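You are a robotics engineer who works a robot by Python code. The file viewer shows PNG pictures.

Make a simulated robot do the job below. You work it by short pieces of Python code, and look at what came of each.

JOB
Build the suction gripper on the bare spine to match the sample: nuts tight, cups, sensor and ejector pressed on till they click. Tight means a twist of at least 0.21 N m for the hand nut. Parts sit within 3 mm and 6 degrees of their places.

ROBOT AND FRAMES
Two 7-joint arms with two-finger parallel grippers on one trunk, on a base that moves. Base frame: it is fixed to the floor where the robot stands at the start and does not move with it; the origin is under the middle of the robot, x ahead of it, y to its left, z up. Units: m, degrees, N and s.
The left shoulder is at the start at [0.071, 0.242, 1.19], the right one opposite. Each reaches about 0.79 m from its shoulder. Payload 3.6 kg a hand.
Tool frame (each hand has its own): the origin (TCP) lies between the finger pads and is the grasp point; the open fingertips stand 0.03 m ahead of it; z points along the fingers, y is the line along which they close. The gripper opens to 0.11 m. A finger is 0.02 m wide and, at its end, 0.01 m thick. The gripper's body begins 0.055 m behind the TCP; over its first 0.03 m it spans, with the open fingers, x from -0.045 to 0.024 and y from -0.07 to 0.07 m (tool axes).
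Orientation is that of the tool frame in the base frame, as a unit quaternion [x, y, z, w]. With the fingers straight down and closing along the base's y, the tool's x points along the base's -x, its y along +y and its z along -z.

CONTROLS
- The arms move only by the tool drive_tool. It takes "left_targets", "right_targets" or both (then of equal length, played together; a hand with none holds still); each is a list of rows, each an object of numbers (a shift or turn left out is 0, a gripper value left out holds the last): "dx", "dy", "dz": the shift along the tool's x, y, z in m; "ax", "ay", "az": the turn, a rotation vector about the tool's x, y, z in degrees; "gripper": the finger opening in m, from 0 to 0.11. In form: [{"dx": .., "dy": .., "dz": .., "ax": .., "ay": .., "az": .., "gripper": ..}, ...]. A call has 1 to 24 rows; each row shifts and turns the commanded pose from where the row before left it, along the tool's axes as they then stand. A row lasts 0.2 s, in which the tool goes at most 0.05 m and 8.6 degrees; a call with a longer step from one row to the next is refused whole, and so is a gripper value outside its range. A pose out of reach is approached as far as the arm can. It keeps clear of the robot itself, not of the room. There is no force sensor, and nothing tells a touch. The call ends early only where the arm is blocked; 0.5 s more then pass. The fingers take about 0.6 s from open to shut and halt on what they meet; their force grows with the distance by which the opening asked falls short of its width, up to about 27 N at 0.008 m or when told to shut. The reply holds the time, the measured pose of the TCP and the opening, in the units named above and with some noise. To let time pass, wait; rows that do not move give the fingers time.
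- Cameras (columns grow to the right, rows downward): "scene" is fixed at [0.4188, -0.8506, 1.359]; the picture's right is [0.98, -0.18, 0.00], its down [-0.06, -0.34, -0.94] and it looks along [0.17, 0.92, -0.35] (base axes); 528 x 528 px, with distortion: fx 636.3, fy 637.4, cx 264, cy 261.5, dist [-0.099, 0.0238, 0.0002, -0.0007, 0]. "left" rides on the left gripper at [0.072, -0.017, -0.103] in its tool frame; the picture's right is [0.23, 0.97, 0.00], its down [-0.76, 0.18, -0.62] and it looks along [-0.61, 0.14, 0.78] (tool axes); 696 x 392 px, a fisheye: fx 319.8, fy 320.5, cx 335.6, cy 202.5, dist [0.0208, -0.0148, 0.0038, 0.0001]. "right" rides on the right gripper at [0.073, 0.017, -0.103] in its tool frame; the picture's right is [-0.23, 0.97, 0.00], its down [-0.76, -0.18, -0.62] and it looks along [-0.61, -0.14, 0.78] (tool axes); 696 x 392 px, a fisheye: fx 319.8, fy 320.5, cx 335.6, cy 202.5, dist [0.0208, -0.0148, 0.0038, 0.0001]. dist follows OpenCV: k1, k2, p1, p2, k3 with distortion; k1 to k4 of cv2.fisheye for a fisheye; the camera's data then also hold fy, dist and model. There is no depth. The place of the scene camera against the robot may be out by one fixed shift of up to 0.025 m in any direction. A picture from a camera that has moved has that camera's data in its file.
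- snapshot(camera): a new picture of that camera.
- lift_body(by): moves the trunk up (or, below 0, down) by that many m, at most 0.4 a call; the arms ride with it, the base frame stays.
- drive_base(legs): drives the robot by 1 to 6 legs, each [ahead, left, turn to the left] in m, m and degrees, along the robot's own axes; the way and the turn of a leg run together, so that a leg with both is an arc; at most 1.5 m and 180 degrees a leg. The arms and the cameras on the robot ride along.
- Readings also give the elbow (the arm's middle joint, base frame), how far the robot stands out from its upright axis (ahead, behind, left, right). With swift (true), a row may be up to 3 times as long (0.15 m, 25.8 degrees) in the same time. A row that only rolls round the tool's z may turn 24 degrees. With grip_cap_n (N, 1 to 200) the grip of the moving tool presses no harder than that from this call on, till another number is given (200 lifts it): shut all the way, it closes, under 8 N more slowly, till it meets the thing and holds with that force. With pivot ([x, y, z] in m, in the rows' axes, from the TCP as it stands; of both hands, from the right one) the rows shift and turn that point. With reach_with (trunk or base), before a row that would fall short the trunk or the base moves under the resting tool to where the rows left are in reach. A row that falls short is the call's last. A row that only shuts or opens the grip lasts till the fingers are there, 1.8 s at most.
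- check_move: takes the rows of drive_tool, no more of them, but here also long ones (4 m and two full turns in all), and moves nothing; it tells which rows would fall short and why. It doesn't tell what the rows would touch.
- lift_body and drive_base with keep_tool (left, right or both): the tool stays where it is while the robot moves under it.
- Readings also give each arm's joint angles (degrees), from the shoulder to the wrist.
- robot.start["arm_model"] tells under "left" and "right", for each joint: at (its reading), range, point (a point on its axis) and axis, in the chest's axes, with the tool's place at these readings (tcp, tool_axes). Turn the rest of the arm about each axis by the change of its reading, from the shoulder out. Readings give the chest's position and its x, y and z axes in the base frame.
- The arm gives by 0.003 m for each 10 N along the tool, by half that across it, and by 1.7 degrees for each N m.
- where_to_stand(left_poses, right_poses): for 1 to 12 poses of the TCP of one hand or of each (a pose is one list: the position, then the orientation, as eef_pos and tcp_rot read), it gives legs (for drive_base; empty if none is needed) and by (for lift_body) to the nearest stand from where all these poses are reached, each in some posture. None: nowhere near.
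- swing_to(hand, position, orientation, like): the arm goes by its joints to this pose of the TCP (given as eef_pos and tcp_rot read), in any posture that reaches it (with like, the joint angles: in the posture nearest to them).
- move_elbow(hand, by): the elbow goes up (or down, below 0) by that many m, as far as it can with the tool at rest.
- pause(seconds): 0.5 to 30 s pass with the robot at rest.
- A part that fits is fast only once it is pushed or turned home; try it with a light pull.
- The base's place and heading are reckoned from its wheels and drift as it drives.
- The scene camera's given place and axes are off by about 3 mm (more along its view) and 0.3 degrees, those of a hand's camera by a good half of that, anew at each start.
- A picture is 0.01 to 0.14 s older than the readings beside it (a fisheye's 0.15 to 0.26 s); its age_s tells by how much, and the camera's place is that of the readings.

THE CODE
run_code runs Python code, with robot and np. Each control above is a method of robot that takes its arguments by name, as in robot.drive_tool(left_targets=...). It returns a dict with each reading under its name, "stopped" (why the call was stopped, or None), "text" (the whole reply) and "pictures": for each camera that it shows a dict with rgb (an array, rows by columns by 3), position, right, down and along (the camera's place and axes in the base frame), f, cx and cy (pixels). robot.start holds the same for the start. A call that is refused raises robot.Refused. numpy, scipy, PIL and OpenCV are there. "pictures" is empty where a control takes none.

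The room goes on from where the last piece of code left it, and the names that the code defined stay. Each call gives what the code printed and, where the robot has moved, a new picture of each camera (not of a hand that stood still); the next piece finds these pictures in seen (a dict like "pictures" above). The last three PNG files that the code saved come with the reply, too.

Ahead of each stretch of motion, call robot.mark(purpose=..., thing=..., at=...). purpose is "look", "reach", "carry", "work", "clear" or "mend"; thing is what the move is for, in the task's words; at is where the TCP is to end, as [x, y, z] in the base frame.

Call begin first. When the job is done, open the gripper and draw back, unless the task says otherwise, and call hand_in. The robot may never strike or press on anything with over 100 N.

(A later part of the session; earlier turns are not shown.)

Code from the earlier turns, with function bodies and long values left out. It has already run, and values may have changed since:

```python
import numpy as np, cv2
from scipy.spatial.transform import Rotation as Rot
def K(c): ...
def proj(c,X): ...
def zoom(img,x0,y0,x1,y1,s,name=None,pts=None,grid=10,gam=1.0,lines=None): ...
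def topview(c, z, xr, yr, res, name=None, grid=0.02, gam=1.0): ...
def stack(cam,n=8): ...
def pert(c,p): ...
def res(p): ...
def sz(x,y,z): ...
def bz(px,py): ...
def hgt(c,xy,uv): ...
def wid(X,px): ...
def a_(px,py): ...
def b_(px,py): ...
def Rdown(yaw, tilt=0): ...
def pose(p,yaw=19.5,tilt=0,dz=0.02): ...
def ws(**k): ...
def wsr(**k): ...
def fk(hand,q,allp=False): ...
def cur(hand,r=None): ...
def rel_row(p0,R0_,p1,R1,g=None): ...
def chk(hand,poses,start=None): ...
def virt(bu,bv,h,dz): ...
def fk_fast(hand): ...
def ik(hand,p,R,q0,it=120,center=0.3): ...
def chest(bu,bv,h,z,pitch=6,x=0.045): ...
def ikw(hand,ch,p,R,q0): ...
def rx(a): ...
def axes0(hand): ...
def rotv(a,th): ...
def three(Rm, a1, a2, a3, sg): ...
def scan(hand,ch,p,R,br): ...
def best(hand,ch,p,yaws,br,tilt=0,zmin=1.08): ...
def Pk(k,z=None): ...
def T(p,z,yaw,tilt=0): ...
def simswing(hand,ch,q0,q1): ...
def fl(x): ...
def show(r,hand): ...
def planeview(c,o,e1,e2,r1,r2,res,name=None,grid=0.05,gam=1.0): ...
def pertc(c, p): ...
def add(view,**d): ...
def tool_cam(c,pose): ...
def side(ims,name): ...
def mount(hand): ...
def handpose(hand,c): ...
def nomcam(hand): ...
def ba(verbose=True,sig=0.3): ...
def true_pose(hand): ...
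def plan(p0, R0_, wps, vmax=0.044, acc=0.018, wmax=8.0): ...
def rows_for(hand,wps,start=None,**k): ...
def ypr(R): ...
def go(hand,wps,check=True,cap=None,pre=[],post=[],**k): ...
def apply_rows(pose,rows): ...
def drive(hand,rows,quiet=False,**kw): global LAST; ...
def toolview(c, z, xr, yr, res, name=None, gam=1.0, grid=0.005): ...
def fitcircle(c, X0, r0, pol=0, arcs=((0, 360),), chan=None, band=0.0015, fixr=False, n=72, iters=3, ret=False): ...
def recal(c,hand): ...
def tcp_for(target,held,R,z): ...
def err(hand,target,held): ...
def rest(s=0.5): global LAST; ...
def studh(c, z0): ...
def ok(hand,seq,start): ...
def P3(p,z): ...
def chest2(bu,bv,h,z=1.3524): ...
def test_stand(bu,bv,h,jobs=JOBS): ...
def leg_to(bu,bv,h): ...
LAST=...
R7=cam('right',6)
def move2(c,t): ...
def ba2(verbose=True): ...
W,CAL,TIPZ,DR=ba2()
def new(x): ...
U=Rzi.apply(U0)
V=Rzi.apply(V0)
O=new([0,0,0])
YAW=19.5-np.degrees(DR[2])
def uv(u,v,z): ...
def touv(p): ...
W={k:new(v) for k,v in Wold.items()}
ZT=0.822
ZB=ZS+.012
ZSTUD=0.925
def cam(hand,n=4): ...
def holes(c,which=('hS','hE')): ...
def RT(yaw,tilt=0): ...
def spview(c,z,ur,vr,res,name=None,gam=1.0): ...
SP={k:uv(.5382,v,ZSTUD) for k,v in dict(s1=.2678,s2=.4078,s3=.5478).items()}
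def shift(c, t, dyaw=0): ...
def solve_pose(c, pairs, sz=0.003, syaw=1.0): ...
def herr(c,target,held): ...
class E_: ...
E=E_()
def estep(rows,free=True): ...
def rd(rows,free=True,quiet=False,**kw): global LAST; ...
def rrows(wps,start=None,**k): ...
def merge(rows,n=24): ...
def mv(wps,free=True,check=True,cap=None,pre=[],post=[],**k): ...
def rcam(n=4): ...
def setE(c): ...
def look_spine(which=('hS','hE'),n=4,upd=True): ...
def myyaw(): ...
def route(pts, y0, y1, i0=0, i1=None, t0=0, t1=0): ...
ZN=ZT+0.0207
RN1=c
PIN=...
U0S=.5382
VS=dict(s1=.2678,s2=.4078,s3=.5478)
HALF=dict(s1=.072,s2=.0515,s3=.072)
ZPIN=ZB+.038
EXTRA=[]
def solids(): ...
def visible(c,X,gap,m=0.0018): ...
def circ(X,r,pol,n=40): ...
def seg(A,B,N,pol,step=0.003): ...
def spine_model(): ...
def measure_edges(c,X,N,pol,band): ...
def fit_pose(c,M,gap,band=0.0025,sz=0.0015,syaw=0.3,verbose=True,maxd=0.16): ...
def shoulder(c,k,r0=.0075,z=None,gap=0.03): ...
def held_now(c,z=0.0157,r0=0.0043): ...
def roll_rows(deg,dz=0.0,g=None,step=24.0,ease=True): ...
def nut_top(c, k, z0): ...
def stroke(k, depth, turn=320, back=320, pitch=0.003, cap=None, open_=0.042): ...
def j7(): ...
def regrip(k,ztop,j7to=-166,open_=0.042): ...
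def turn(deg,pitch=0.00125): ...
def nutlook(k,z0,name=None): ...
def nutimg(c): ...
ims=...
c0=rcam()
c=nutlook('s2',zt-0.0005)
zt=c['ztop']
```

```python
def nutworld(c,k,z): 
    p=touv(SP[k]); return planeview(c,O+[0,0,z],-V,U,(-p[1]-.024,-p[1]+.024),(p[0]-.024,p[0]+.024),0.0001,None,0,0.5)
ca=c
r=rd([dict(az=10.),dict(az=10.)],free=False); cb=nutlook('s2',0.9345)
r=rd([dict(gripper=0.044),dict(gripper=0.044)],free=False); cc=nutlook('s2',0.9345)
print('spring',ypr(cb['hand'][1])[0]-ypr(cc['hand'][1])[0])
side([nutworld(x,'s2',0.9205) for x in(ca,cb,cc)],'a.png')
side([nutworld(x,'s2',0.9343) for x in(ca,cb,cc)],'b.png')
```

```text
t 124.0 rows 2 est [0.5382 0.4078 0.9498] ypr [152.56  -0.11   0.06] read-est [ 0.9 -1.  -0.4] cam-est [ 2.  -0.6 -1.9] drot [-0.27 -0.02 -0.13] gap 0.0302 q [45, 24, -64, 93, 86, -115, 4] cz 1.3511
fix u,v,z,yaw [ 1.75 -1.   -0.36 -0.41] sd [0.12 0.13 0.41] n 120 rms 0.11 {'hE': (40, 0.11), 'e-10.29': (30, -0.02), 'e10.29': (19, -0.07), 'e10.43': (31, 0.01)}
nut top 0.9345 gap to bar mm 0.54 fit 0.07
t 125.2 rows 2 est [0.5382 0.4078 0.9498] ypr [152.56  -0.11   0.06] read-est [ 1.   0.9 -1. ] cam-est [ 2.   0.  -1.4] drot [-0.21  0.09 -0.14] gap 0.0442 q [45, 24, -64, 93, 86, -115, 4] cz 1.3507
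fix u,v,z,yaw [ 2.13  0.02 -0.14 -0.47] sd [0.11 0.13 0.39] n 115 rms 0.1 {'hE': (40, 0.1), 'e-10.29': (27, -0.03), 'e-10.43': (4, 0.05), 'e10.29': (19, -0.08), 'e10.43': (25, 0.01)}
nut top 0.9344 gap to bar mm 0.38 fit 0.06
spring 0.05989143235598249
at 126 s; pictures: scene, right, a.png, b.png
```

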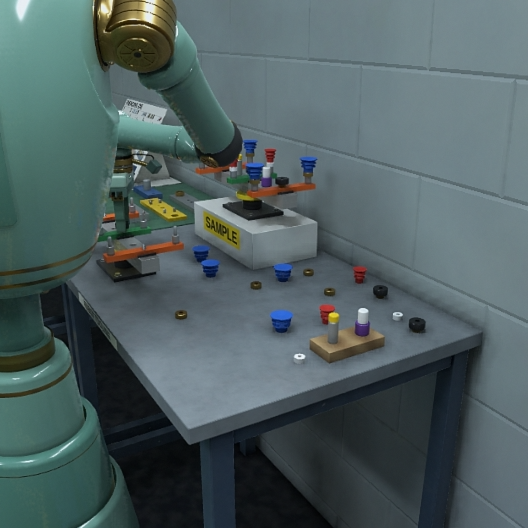

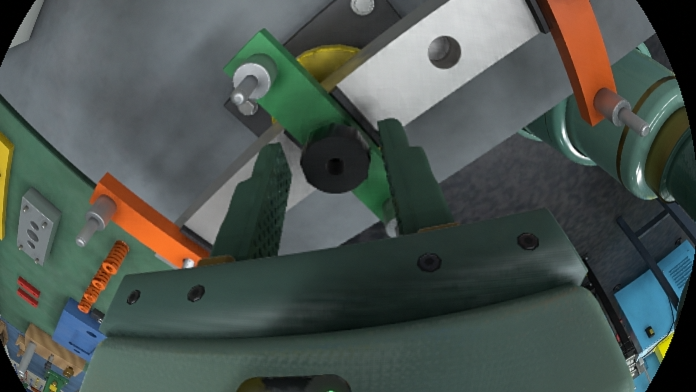

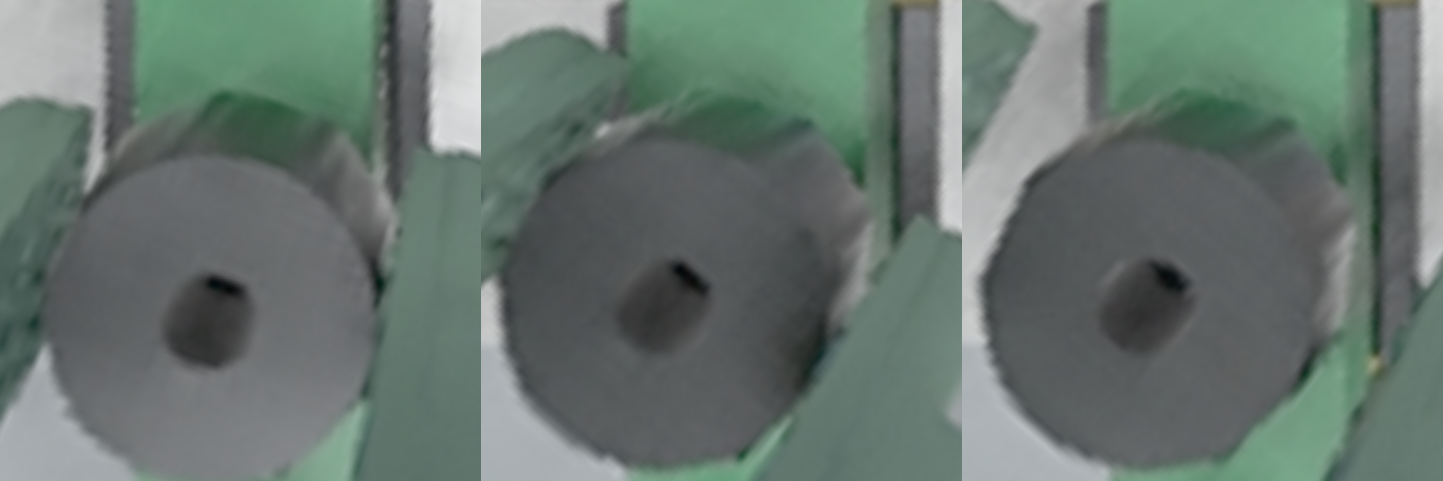

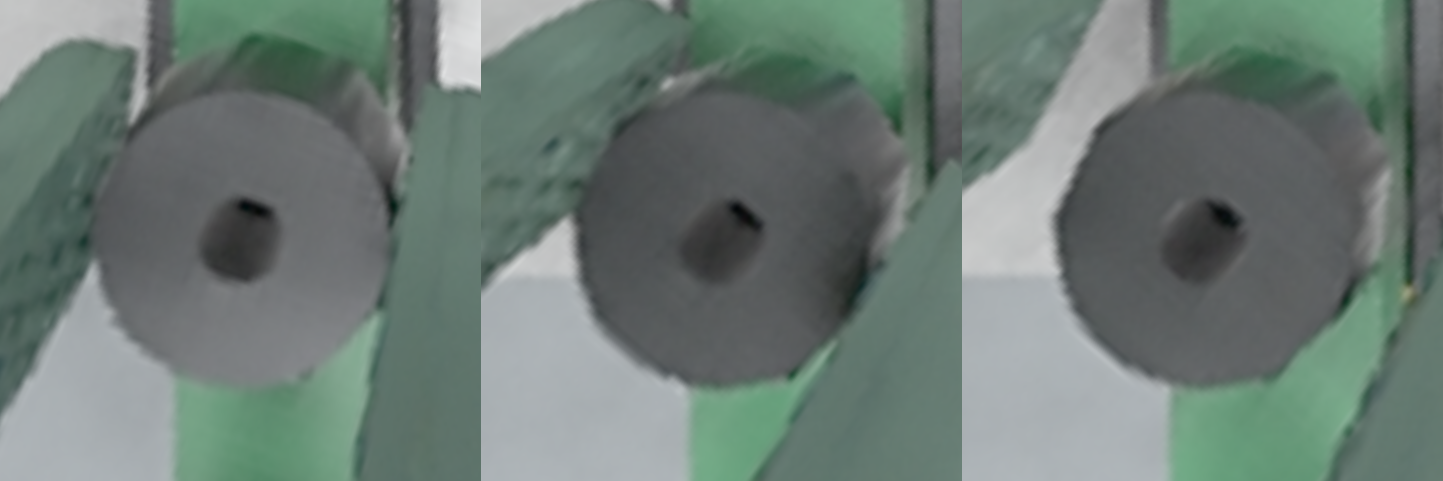

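```python
EXTRA.append((U0S,VS['s2'],.0155,ZB,0.9345))
def myyaw(): return (ypr(E.R)[0]-YAW+90)%360-90
E.p=(E.p+cc['hand'][0])/2; E.R=Rot.from_euler('z',-0.4,degrees=True)*E.R
pg=P3(W['n3'],ZT+0.008+TIPZ)
robot.mark(purpose='reach',thing='second hand nut',at=fl(pg))
r=mv(route([dict(p=P3(E.p,1.0),r=0.025,g=0.05),dict(p=uv(.63,.2,1.0),r=0.12),dict(p=pg+[0,0,.11]-0.03*U+0.04*V,r=0.06),dict(p=pg+[0,0,.03])],myyaw(),120,0,2)); rest()
c=rcam(); X,rr,e=fitcircle(c,P3(W['n3'],ZN),0.0043,1,band=0.004); print(touv(X),touv(W['n3']),rr,e)
zoom(c,240,40,440,220,4,'a.png',grid=20,pts=proj(c,[X]),gam=.6)
```

```text
t 130.9 rows 20 est [ 0.9006 -0.1747  0.8874] ypr [120.05  -0.01   0.12] read-est [ 0.4 -0.5 -0.3] cam-est [-0.1  0.4  0.1] drot [-0.11  0.08  0.06] gap 0.0505 q [-32, 46, 44, 62, 84, -88, -86] cz 1.3511
[ 0.9013 -0.1763  0.8427] [ 0.8992 -0.1744  0.8429] 0.004231265199409101 0.0975928551122426
at 131 s; pictures: scene, right, a.png
```

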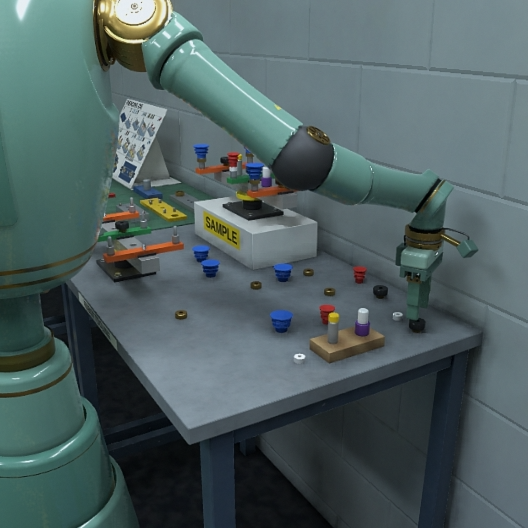

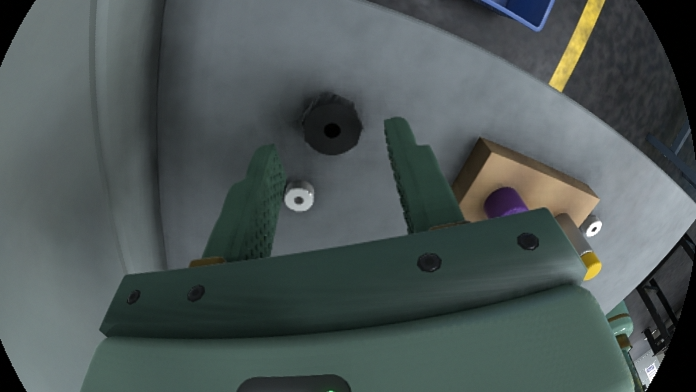

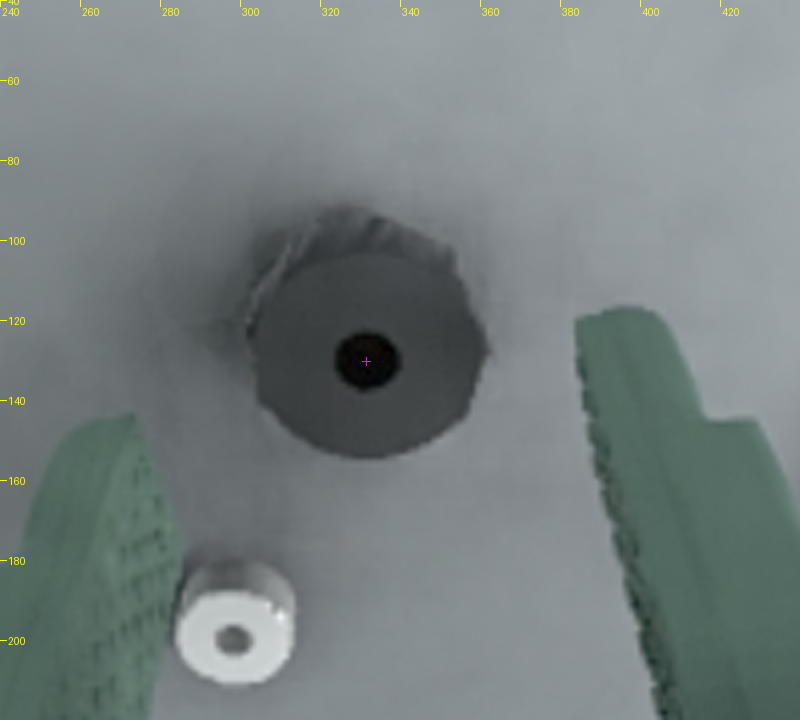

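```python
def grab(X,ztcp,find,tol=0.004,cap=None):
    pg=P3(X,ztcp); R=RT(myyaw())
    mv([dict(p=pg+[0,0,.012],R=R,v=0.02),dict(p=pg,R=R,v=0.012)],post=[dict(dz=0.)])
    c=rcam(2); X2,e=find(c,X); d=E.R.inv().apply(X2-E.p); print('part in tool frame',np.round(d*1e3,1),'fit',round(e,2))
    if np.linalg.norm(X2-X)>tol or e>0.25: raise RuntimeError('part is not where expected')
    sh=dict(dx=float(d[0]),dy=float(d[1])) if np.hypot(d[0],d[1])>0.0007 else {}
    rows=([dict(sh,gripper=0.0)] if sh else [])+[dict(gripper=0.0)]
    rd(rows,free=False,**({'grip_cap_n':cap} if cap else {})); return rcam()
def find_nut(c,X):
    X2,rr,e=fitcircle(c,X,0.0043,1,band=0.003); return X2,e
def nut_in_hand(c):
    t=tool_cam(c,c['hand']); zt=0.0157
    a,rr,e=fitcircle(t,[0,0,zt],0.0043,1,band=0.003); b=fitcircle(t,a,0.0148,1,arcs=((135,225),),band=0.0015,fixr=True); f=fitcircle(t,a,0.0148,0,arcs=((-50,50),),band=0.001,fixr=True)
    print('hole',np.round(a*1e3,2),round(rr*1e3,2),round(e,2),'back',np.round(b[0]*1e3,2),'front',np.round(f[0]*1e3,2),'z by est',round((E.p[2]-ZN)*1e3,2)); return a
c=grab(X,ZT+0.008+TIPZ,find_nut); a=nut_in_hand(c)
toolview(c,0.0157,(-.025,.03),(-.035,.035),0.0001,'a.png',gam=.6,grid=0.01)
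```

```text
t 132.3 rows 4 est [ 0.901  -0.1756  0.858 ] ypr [120.07   0.02   0.07] read-est [-1.  1.  0.] cam-est [ 0.3  0.6 -0.3] drot [-0.08  0.12  0.04] gap 0.0505 q [-27, 46, 40, 54, 81, -84, -91] cz 1.3511
part in tool frame [ 1.6  1.2 15.3] fit 0.07
t 132.9 rows 2 est [ 0.9008 -0.1776  0.858 ] ypr [120.07   0.02   0.07] read-est [-0.1  0.9  0.6] cam-est [-0.4  2.  -1. ] drot [-0.08  0.04 -0.09] gap 0.0303 q [-27, 46, 40, 54, 81, -83, -91] cz 1.3511
hole [-0.12  0.27 15.7 ] 4.28 0.05 back [ 0.1   0.27 15.7 ] front [-0.23  0.04 15.7 ] z by est 15.29
at 133 s; pictures: scene, right, a.png
```

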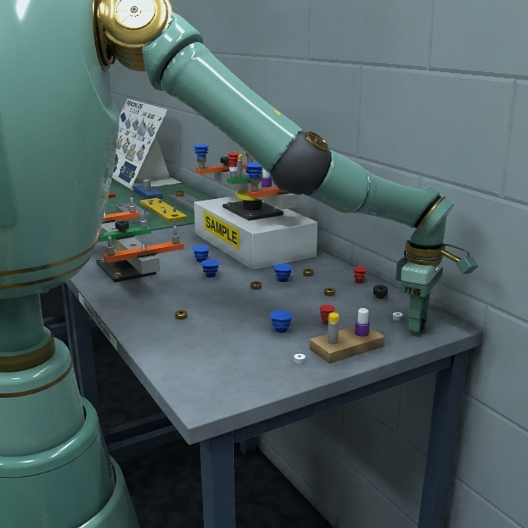

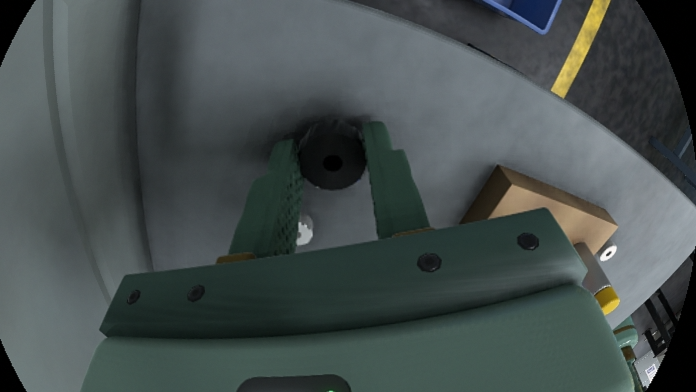

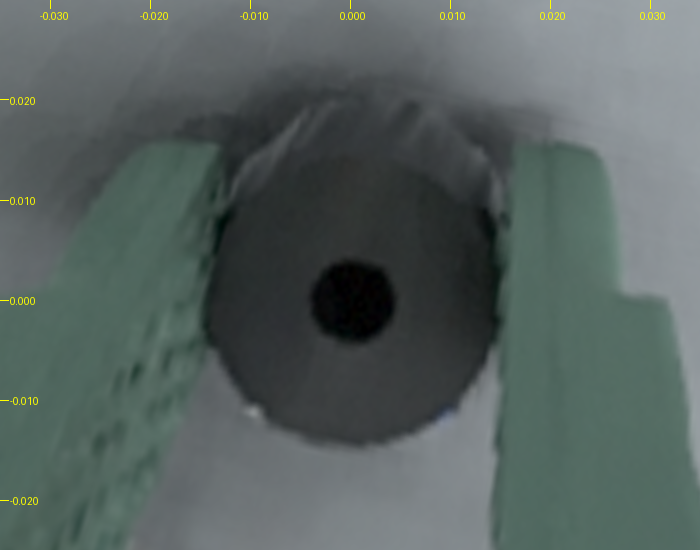

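```python
HN=np.array([-0.0001,0.0002,0.0364])
R=RT(300); p=tcp_for(SP['s1'],HN,R,ZSTUD+HN[2]+0.006)
robot.mark(purpose='carry',thing='second hand nut',at=fl(p-[0,0,.013]))
r=mv(route([dict(p=P3(E.p,0.96),r=0.06),dict(p=uv(.68,.09,1.0),r=0.12),dict(p=P3(p,1.005),r=0.025),dict(p=p,v=0.012)],120,300,0,2)); rest()
c=rcam(); c2=fit_pose(c,spine_model(),0.0304); e=herr(c2,SP['s1'],HN)
for k in('p1n','p1f'):
    try: X,rr,e_=shoulder(c2,k); print(k,touv(X),rr,e_)
    except Exception as ex: print(k,'not seen')
zoom(c2,150,0,510,260,3,'a.png',grid=50,pts=c2['edges'])
```

```text
t 139.8 rows 30 est [0.5375 0.2678 0.9672] ypr [300.12   0.02   0.06] read-est [-0.5 -0.6 -0.3] cam-est [0.2 0.5 0.2] drot [ 0.05 -0.09  0.19] gap 0.0303 q [17, 35, -44, 125, 87, -135, -132] cz 1.3512
fix u,v,z,yaw [-0.05  0.55  0.5  -0.15] sd [0.19 0.13 0.59] n 45 rms 0.11 {'hE': (15, 0.02), 'e-10.29': (13, -0.02), 'e10.29': (17, -0.01)}
held - target (u,v,z) mm [-0.44  0.52  6.34] yaw 299.98
p1n [0.4661 0.2677 0.9303] 0.007493780830871096 0.049987530349530095
p1f [0.6106 0.2674 0.9303] 0.007666712149993958 0.08556100862021515
at 140 s; pictures: scene, right, a.png
```

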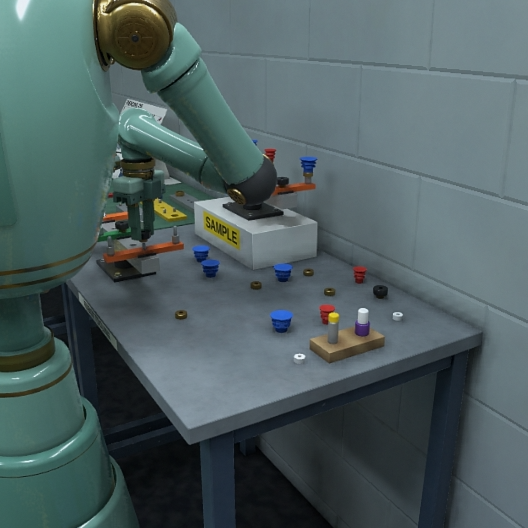

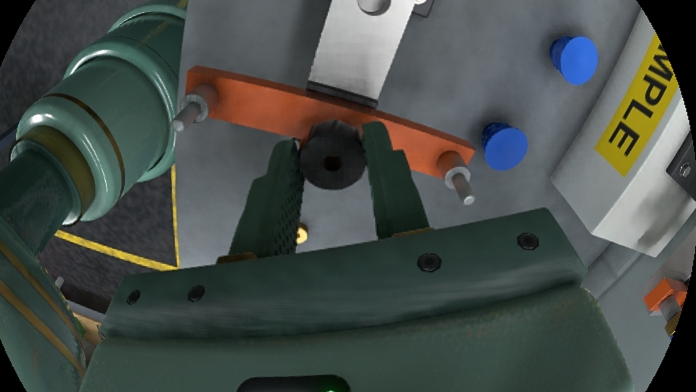

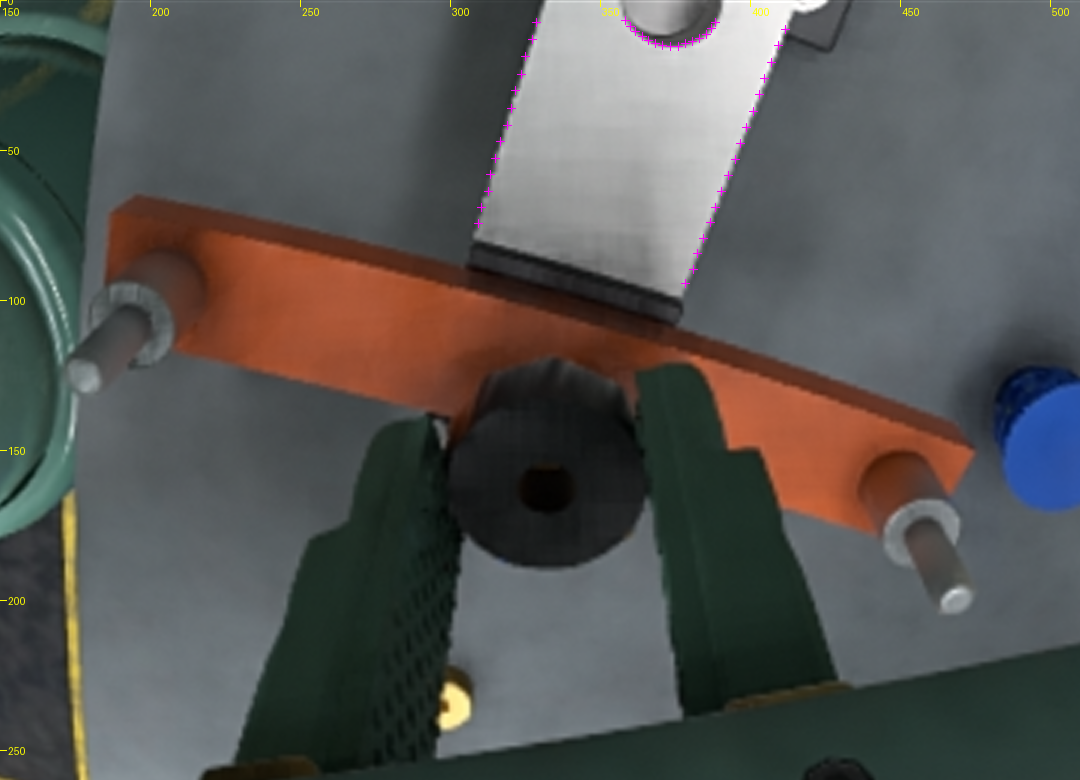

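```python
setE(c2); R=RT(300); p=tcp_for(SP['s1'],HN,R,ZSTUD+HN[2]-0.0075)
robot.mark(purpose='work',thing='second hand nut',at=fl(p-[0,0,.004]))
r=mv([dict(p=P3(p,E.p[2]-0.003),R=R,r=0.001,v=0.004),dict(p=p,R=R,v=0.0035)],free=False); rest()
c=rcam(); c2=fit_pose(c,spine_model(),0.0304,sz=0.003); e=herr(c2,SP['s1'],HN); nut_in_hand(c)
for k in('p1n','p1f'):
    X,rr,e_=shoulder(c2,k); print(k,touv(X),rr,e_)
```

```text
t 141.6 rows 5 est [0.538  0.2678 0.9539] ypr [300.  -0.   0.] read-est [-0.4  0.3  2.4] cam-est [-0.7  0.7  1.7] drot [ 0.35 -0.02  0.17] gap 0.0303 q [16, 35, -44, 124, 84, -132, -136] cz 1.3511
fix u,v,z,yaw [-0.03  0.96  2.62 -0.02] sd [0.17 0.13 0.56] n 47 rms 0.09 {'hE': (16, 0.02), 'e-10.29': (13, -0.01), 'e10.29': (18, -0.02)}
held - target (u,v,z) mm [-0.03  0.96 -4.88] yaw 299.98
hole [-0.38  0.17 15.7 ] 3.8 0.1 back [ 0.39  0.25 15.7 ] front [ 0.06  0.44 15.7 ] z by est 111.2
p1n [0.4658 0.2674 0.9303] 0.007617778009626235 0.09798300032707022
p1f [0.6069 0.2725 0.9303] 0.0015621516580401344 1.3227266504323154e-14
at 142 s; pictures: scene, right
```

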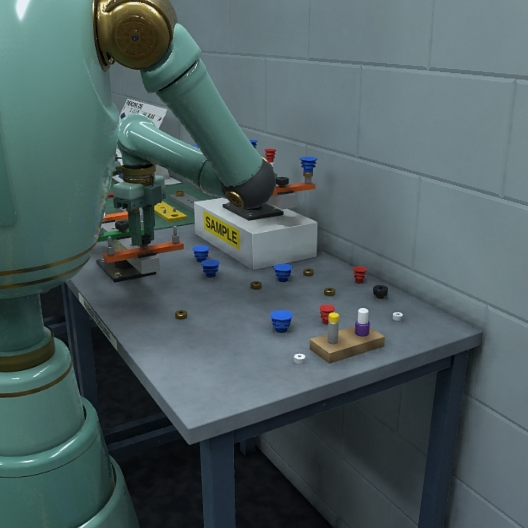

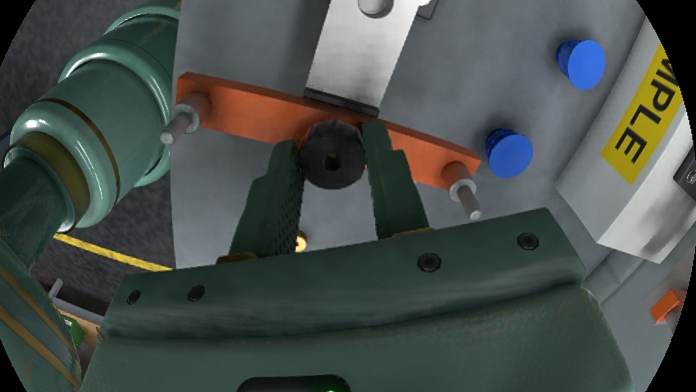

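```python
r=rd(roll_rows(166-j7(),0.0),free=False); c=nutlook('s1',0.9385); zt=c['ztop']; herr(c,SP['s1'],HN)
side([nutimg(c)],'a.png')
```

```text
t 145.4 rows 14 est [0.538  0.2678 0.9539] ypr [358.3  -0.    0. ] read-est [0.5 0.3 1.2] cam-est [ 0.5  0.5 -0.4] drot [-0.08 -0.14  0.12] gap 0.0303 q [6, 23, -30, 123, 83, -147, 163] cz 1.3509
fix u,v,z,yaw [-0.37  0.06  1.51 -0.06] sd [0.15 0.17 0.35] n 104 rms 0.22 {'hE': (40, 0.16), 'e-10.29': (32, -0.01), 'e-10.23': (3, -0.18), 'e10.29': (26, 0.13), 'end1': (3, -0.36)}
nut top 0.9384 gap to bar mm 4.4 fit 0.1
held - target (u,v,z) mm [-0.49  0.24 -5.99] yaw 358.24
at 146 s; pictures: scene, right, a.png
```

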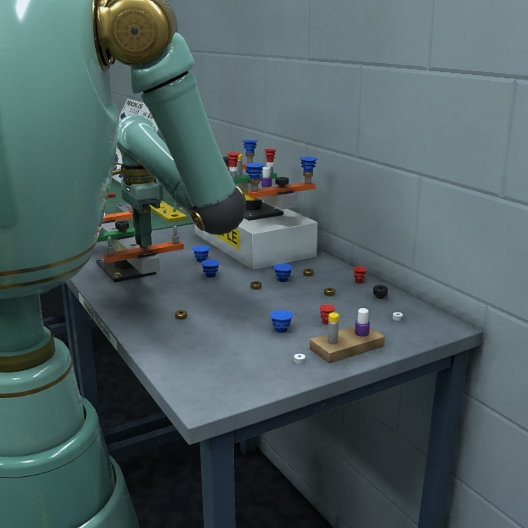

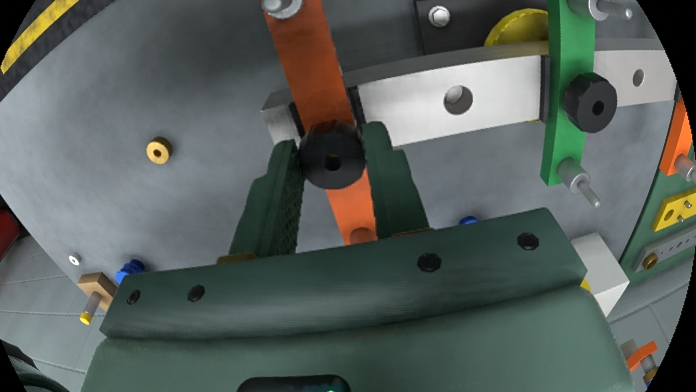

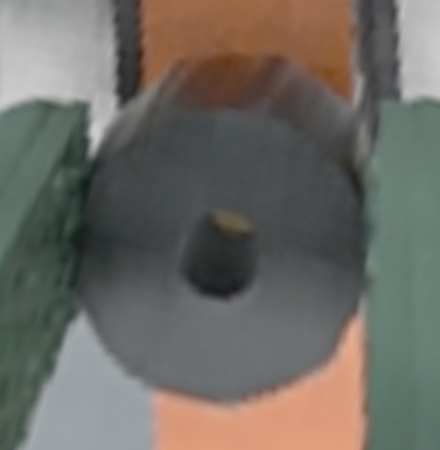

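```python
print(LAST['right_elbow'])
ims=[]
for i in range(3):
    regrip('s1',zt); c0=rcam(2); c0['ztop']=zt
    turn(164-j7()); c=nutlook('s1',zt-0.0011); dz=zt-c['ztop']; zt=c['ztop']; ims+=[nutimg(c0),nutimg(c)]; print('sank',round(dz*1e3,2),LAST['right_elbow'])
    if zt<0.9352: break
side([i.resize((260,266)) for i in ims],'a.png')
```

```text
[0.5485, 0.1804, 1.0604]
t 150.8 rows 18 est [0.5382 0.2678 0.9541] ypr [327.2  -0.    0. ] read-est [ 0.9 -0.9 -0.6] cam-est [ 0.5 -0.4 -1.7] drot [-0.02  0.    0.17] gap 0.0303 q [21, 39, -51, 123, 83, -125, -162] cz 1.3513
t 154.2 rows 15 est [0.5382 0.2678 0.953 ] ypr [ 0.9 -0.   0. ] read-est [ 0.3  0.1 -0.7] cam-est [ 0.9 -0.3 -3. ] drot [ 0.02 -0.1   0.04] gap 0.0303 q [5, 23, -30, 123, 82, -146, 159] cz 1.3518
fix u,v,z,yaw [ 0.46  0.05  0.03 -0.31] sd [0.14 0.16 0.32] n 102 rms 0.19 {'hE': (40, 0.15), 'e-10.29': (32, -0.04), 'e-10.23': (3, -0.07), 'e10.29': (25, 0.06), 'end1': (2, -0.22)}
nut top 0.9372 gap to bar mm 3.2 fit 0.08
sank 1.19 [0.5493, 0.1782, 1.0574]
t 159.3 rows 18 est [0.5382 0.2678 0.9529] ypr [326.1  -0.    0. ] read-est [ 1.2 -0.3  0.4] cam-est [ 0.5 -1.2 -0.3] drot [ 0.12 -0.05  0.07] gap 0.0303 q [21, 39, -52, 123, 83, -125, -161] cz 1.3516
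t 162.8 rows 15 est [0.5382 0.2678 0.9518] ypr [ 1.2 -0.   0. ] read-est [ 0.6 -0.7  0.7] cam-est [ 0.1 -1.2 -1.9] drot [-0.14 -0.11 -0.15] gap 0.0303 q [5, 22, -30, 123, 82, -147, 159] cz 1.3516
fix u,v,z,yaw [ 0.36 -0.09  0.74 -0.3 ] sd [0.14 0.18 0.37] n 102 rms 0.19 {'hE': (40, 0.17), 'e-10.29': (32, -0.02), 'e-10.23': (3, -0.11), 'e10.29': (25, 0.06), 'end1': (2, -0.34)}
nut top 0.9363 gap to bar mm 2.25 fit 0.14
sank 0.95 [0.5462, 0.1791, 1.0593]
t 167.8 rows 18 est [0.5382 0.2678 0.952 ] ypr [326.1  -0.    0. ] read-est [-1.  -1.1  0. ] cam-est [ 0.9 -1.2 -0.1] drot [ 0.1  -0.34  0.2 ] gap 0.0304 q [22, 40, -52, 123, 83, -124, -161] cz 1.3518
t 171.4 rows 15 est [0.5382 0.2678 0.9508] ypr [ 1.1 -0.   0. ] read-est [0.1 1.3 2.3] cam-est [ 0.8  0.4 -1. ] drot [ 0.17 -0.15 -0.19] gap 0.0304 q [5, 22, -29, 123, 81, -147, 159] cz 1.3515
fix u,v,z,yaw [ 0.99  0.17  1.59 -0.57] sd [0.14 0.15 0.32] n 102 rms 0.18 {'hE': (40, 0.15), 'e-10.29': (32, -0.04), 'e-10.23': (3, -0.12), 'e10.29': (25, 0.02), 'end1': (2, -0.2)}
nut top 0.935 gap to bar mm 1.0 fit 0.07
sank 1.25 [0.548, 0.1779, 1.0592]
at 172 s; pictures: scene, a.png
```

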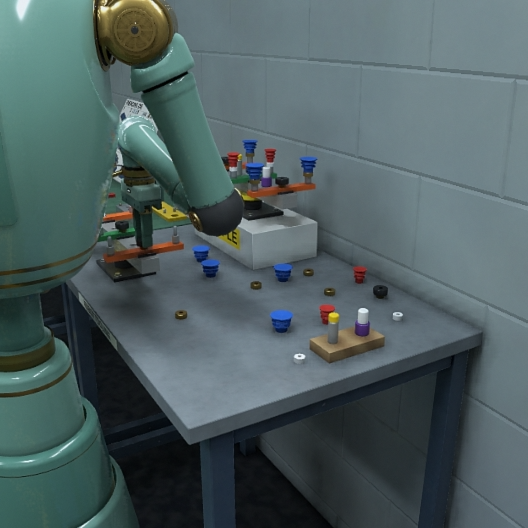

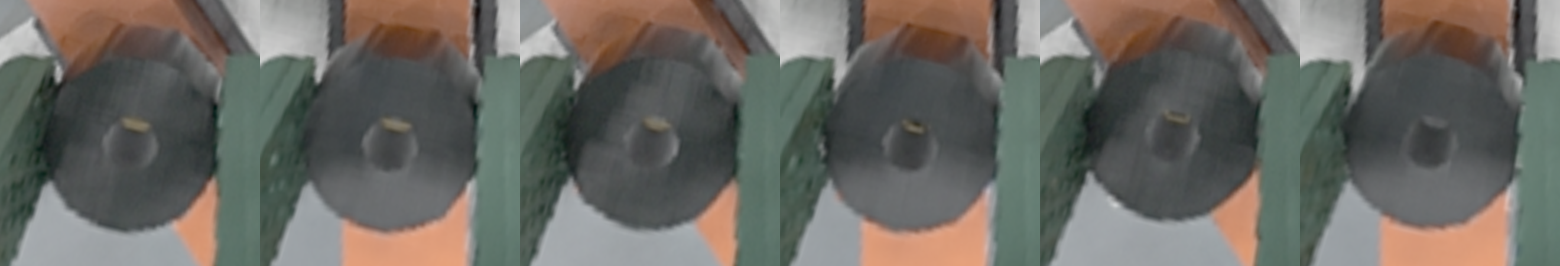

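```python
regrip('s1',zt); rest(); c0=rcam(); c0['ztop']=zt; fit_pose(c0,spine_model(),0.0303,sz=0.003)
turn(195); ca=nutlook('s1',0.9345); side([nutimg(c0),nutimg(ca)],'b.png')
r=rd([dict(az=10.),dict(az=10.)],free=False); cb=nutlook('s1',0.9345)
side([nutworld(x,'s1',0.9205) for x in(ca,cb)],'a.png')
```

```text
t 176.2 rows 18 est [0.5382 0.2678 0.9507] ypr [325.8  -0.    0. ] read-est [ 0.2 -1.   0.9] cam-est [ 0.  -0.1 -0.4] drot [0.16 0.03 0.11] gap 0.0309 q [22, 40, -53, 123, 82, -123, -161] cz 1.3514
fix u,v,z,yaw [ 0.57 -0.1   0.51 -0.27] sd [0.16 0.13 0.5 ] n 88 rms 0.16 {'hE': (40, 0.16), 'e-10.29': (16, -0.14), 'e-10.23': (1, 0.03), 'e10.29': (31, -0.01)}
t 179.1 rows 9 est [0.5382 0.2678 0.95  ] ypr [130.8  -0.    0. ] read-est [ 0.5 -0.4  0.3] cam-est [ 1.4 -0.1  0.6] drot [-0.1  -0.14  0.01] gap 0.0305 q [12, 32, -41, 123, 82, -134, 32] cz 1.3516
fix u,v,z,yaw [ 0.38 -0.67  0.84 -0.12] sd [0.32 0.18 1.05] n 19 rms 0.07 {'e-10.29': (2, 0.08), 'e-10.23': (2, -0.1), 'e10.23': (4, -0.01), 'end1': (11, -0.0)}
nut top 0.9343 gap to bar mm 0.29 fit 0.16
t 180.3 rows 2 est [0.5382 0.2678 0.95  ] ypr [110.8  -0.    0. ] read-est [-0.3  0.1 -0.1] cam-est [-1.2  0.8  0.1] drot [ 0.11 -0.15  0.85] gap 0.0305 q [11, 31, -39, 123, 82, -136, 51] cz 1.3504
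fix u,v,z,yaw [ 0.07 -0.23  1.2   0.21] sd [0.2  0.23 0.95] n 21 rms 0.09 {'e-10.29': (2, -0.09), 'e-10.23': (4, 0.03), 'e10.23': (4, -0.02), 'end1': (11, -0.0)}
nut top 0.9343 gap to bar mm 0.3 fit 0.11
at 181 s; pictures: scene, right, b.png, a.png
```

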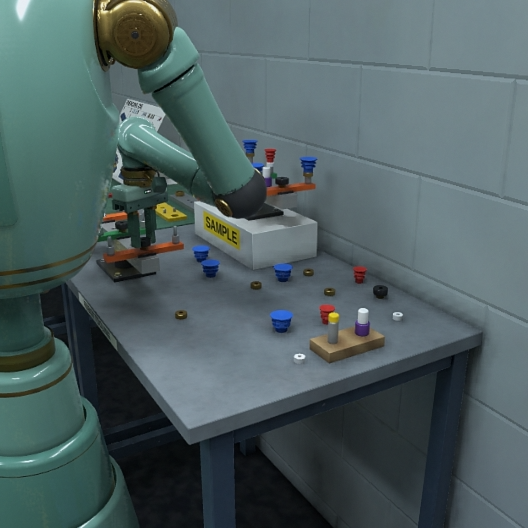

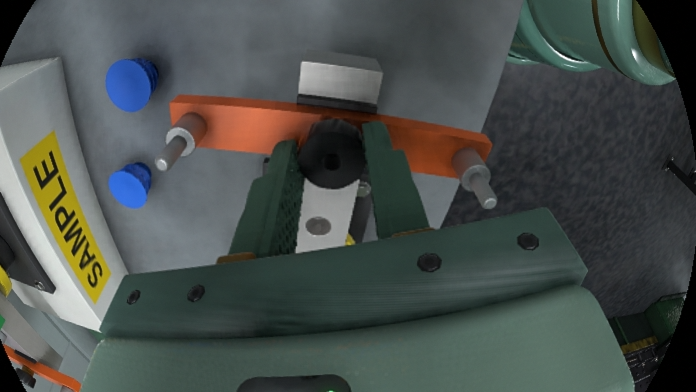

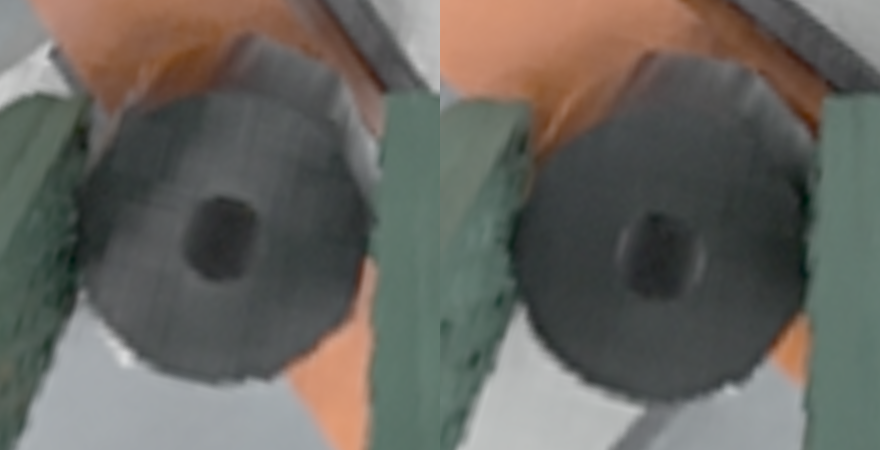

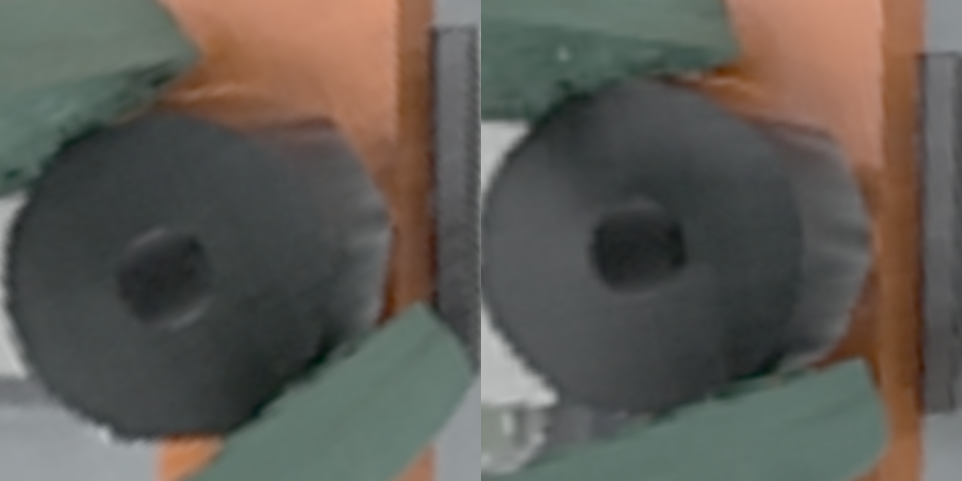

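```python
def bar_yaw(c,k):
    a=fitcircle(c,P3(PIN[k+'n'],ZPIN-.0005),0.0025,-1,band=0.002)[0]; b=fitcircle(c,P3(PIN[k+'f'],ZPIN-.0005),0.0025,-1,band=0.002)[0]
    return np.degrees(np.arctan2(*(b-a)[[1,0]]))-ypr(c['hand'][1])[0]
def rel_motion(ca,cb,z,k):
    # yaw of the hand between two pictures, from the top faces of bar k
    cc=dict(ca); cc['rgb']=cb['rgb']; v=VS[k]; h=HALF[k]+.013
    g=[np.array(planeview(x,O+[0,0,z],-V,U,(-v-.022,-v+.022),(U0S-h-.004,U0S+h+.004),0.0002,None,0).convert('L'),np.float32) for x in(ca,cc)]
    m=np.ones(g[0].shape,np.uint8); H=m.shape[0]; m[H//2-int(.046/.0002):H//2+int(.046/.0002)]=0
    M=np.eye(2,3,dtype=np.float32); _,M=cv2.findTransformECC(g[0],g[1],M,cv2.MOTION_EUCLIDEAN,(3,200,1e-7),m,5)
    return np.degrees(np.arctan2(M[1,0],M[0,0]))
r=rd([dict(gripper=0.046),dict(gripper=0.046)],free=False); cc=nutlook('s1',0.9345)
print('hand turned (deg, + = ccw)',rel_motion(cb,cc,ZB,'s1'),'by pins',bar_yaw(cb,'p1')-bar_yaw(cc,'p1'))
```

```text
t 181.5 rows 2 est [0.5382 0.2678 0.95  ] ypr [110.8  -0.    0. ] read-est [ 0.8 -1.9  0.4] cam-est [-0.1 -1.2  0.1] drot [ 0.01 -0.14  0.1 ] gap 0.0463 q [11, 31, -39, 123, 82, -136, 51] cz 1.3505
fix u,v,z,yaw [ 0.38 -1.19  0.38 -0.03] sd [0.21 0.25 0.98] n 21 rms 0.14 {'e-10.29': (2, 0.08), 'e-10.23': (4, -0.05), 'e10.23': (4, -0.03), 'end1': (11, -0.0)}
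nut top 0.9339 gap to bar mm -0.05 fit 0.13
hand turned (deg, + = ccw) -0.68730366 by pins -0.6228275783762598
at 182 s; pictures: scene, right
```

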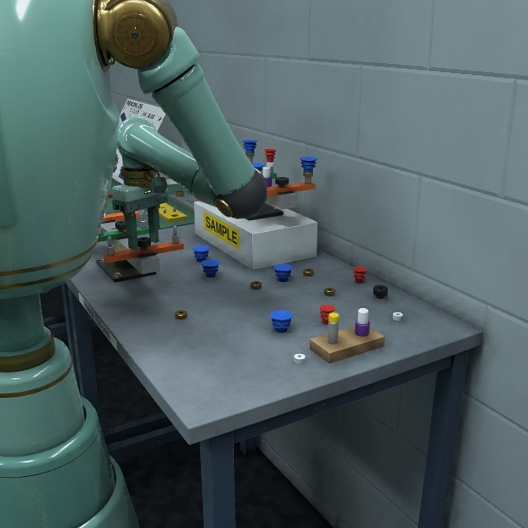

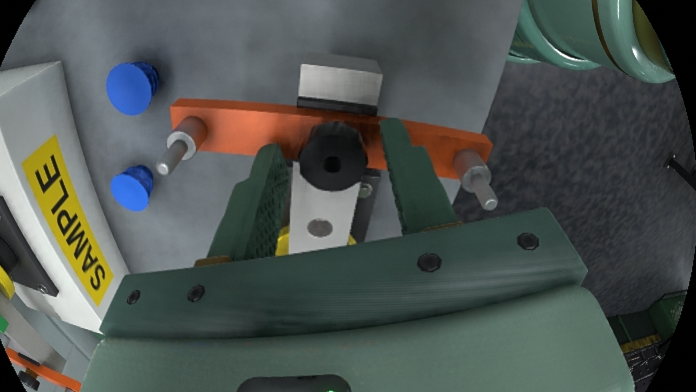

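```python
EXTRA.append((U0S,VS['s1'],.0155,ZB,0.9345))
side([spview(x,ZT,(.88,1.06),(-.16,.14),0.0005,gam=.7) for x in(RN1,recal(R7,'right'))]+[spview(cam('scene',6),ZT,(.88,1.06),(-.16,.14),0.0005,gam=.7)],'a.png')
```

```text
at 182 s; pictures: a.png
```

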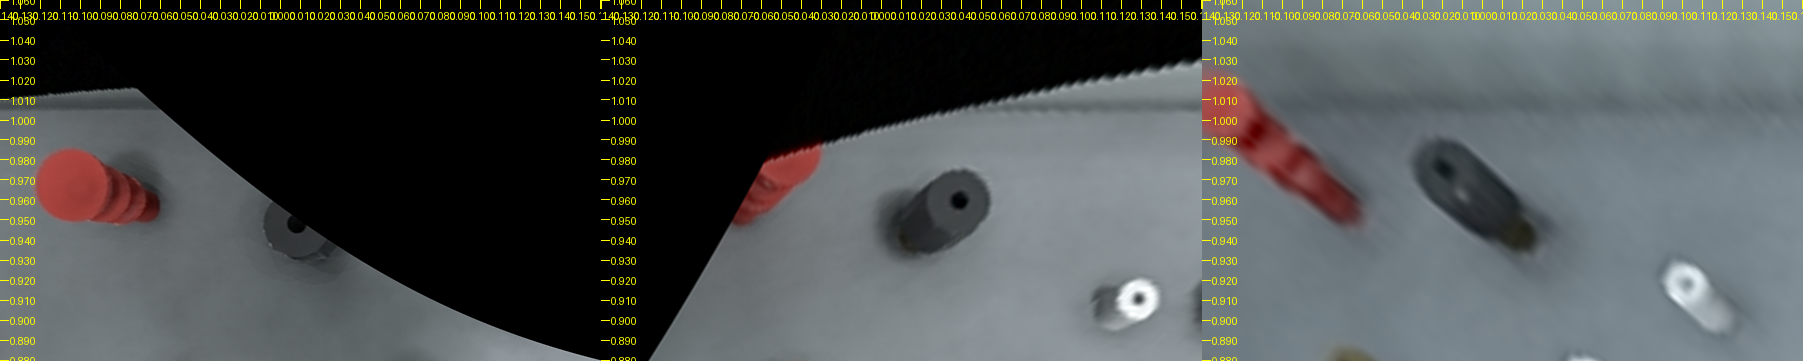

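```python
pg=P3(W['n2'],ZT+0.008+TIPZ)
robot.mark(purpose='reach',thing='third hand nut',at=fl(pg))
r=mv(route([dict(p=P3(E.p,1.0),r=0.03,g=0.05),dict(p=uv(.70,.08,1.0),r=0.12),dict(p=pg+[0,0,.08]-0.04*U,r=0.05),dict(p=pg+[0,0,.03])],myyaw(),0,0,2)); rest()
c=rcam(); X,rr,e=fitcircle(c,P3(W['n2'],ZN),0.0043,1,band=0.004); print(touv(X),touv(W['n2']),rr,e,touv(LAST['right_elbow']))
zoom(c,240,40,440,220,4,'a.png',grid=20,pts=proj(c,[X]),gam=.6)
```

```text
t 186.8 rows 19 est [ 0.9447 -0.0185  0.8875] ypr [0.15 0.36 0.08] read-est [ 0.4 -0.5  0.2] cam-est [ 0.3  0.3 -0.5] drot [ 0.21 -0.34  0.17] gap 0.0503 q [-10, 55, 13, 60, 86, -86, 52] cz 1.3499
[ 0.9438 -0.0176  0.8427] [ 0.9427 -0.018   0.8425] 0.004257552099273986 0.050914498104561313 [ 0.6928 -0.124   1.1789]
at 187 s; pictures: scene, right, a.png
```

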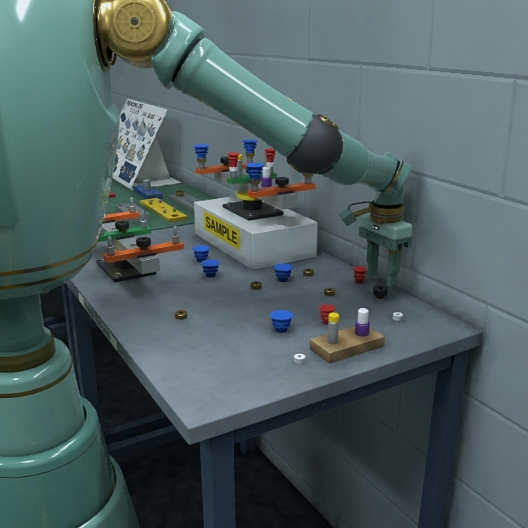

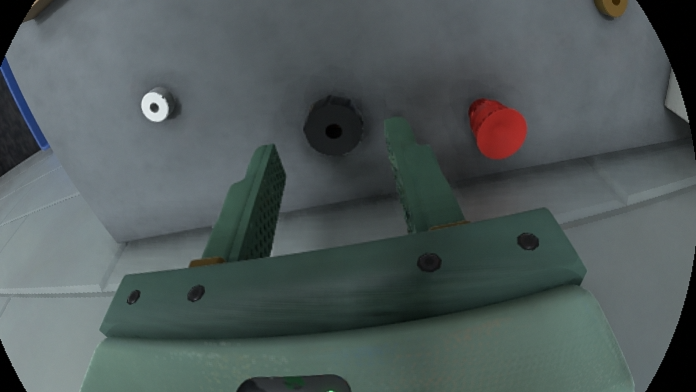

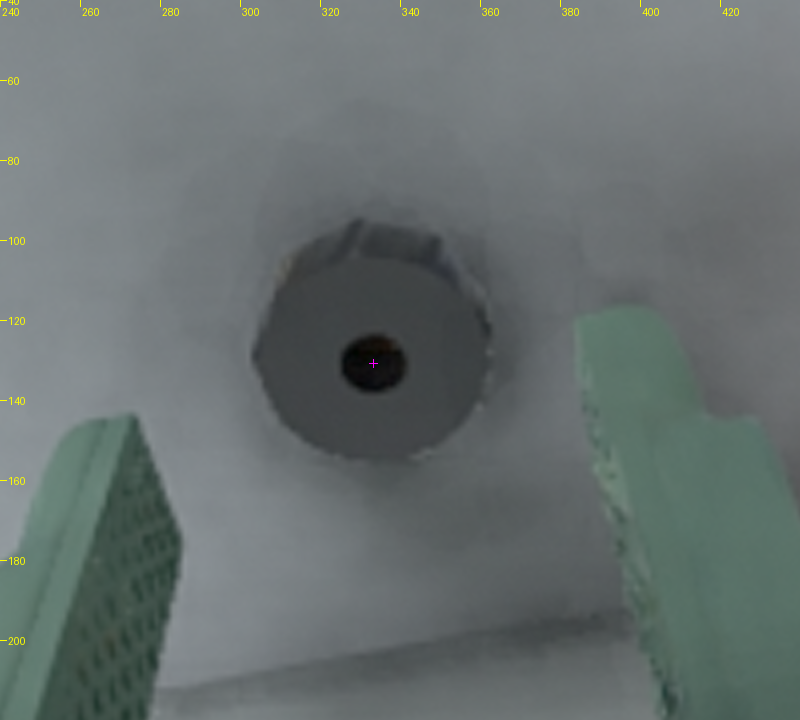

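```python
c=grab(X,ZT+0.008+TIPZ,find_nut); a=nut_in_hand(c); RN5=c
assert 0.029<LAST['right_finger_gap']<0.032
zt=E.p[2]-ZN; HELD=fitcircle(tool_cam(c,c['hand']),[0,0,zt],0.0043,1,band=0.003)[0]; HN=HELD+[0,0,.0207]; print(HN)
R=RT(205); p=tcp_for(SP['s3'],HN,R,ZSTUD+HN[2]+0.006)
robot.mark(purpose='carry',thing='third hand nut',at=fl(p-[0,0,.012]))
r=mv(route([dict(p=P3(E.p,0.89)-0.003*U,r=0.02),dict(p=uv(.87,0.0,.955),r=0.05),dict(p=uv(.66,.15,1.005),r=0.12),dict(p=P3(p,1.008),r=0.025),dict(p=p,v=0.012)],0,205,1,3)); rest()
c=rcam(); c2=fit_pose(c,spine_model(),0.0304); e=herr(c2,SP['s3'],HN)
zoom(c2,150,0,510,260,3,'a.png',grid=50,pts=c2['edges'])
```

```text
t 188.3 rows 4 est [ 0.9433 -0.0168  0.8585] ypr [ 0.15 -0.16 -0.05] read-est [-0.5  0.8  1. ] cam-est [-0.7  1.1 -0.2] drot [-0.2   0.3  -0.01] gap 0.0503 q [-3, 53, 9, 52, 82, -83, 48] cz 1.3499
part in tool frame [-0.8 -0.8 15.8] fit 0.09
t 189.3 rows 2 est [ 0.9441 -0.0176  0.8585] ypr [ 0.15 -0.16 -0.05] read-est [ 0.7 -0.5 -0.4] cam-est [-0.6  0.6 -0.6] drot [-0.14  0.29  0.08] gap 0.03 q [-3, 53, 9, 51, 82, -83, 47] cz 1.35
hole [ 0.27  0.1  15.7 ] 4.32 0.09 back [ 0.39  0.12 15.7 ] front [ 0.36  0.18 15.7 ] z by est 15.79
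[0.00021754 0.00008329 0.03648864]
t 197.2 rows 34 est [0.5371 0.5479 0.9679] ypr [204.94  -0.16  -0.08] read-est [-0.2 -0.2  0.1] cam-est [-0.1  0.2  0.1] drot [ 0.24 -0.09 -0.08] gap 0.03 q [55, -4, -47, 47, 69, -110, -73] cz 1.3529
fix u,v,z,yaw [ 1.03 -0.31  0.79 -0.21] sd [0.11 0.12 0.24] n 101 rms 0.16 {'hS': (40, 0.02), 'e-10.43': (13, 0.13), 'e-10.57': (1, 0.15), 'e10.43': (32, 0.08), 'e10.57': (4, -0.01), 'end2': (11, -0.12)}
held - target (u,v,z) mm [ 0.26 -0.12  7.21] yaw 204.73
at 198 s; pictures: scene, right, a.png
```

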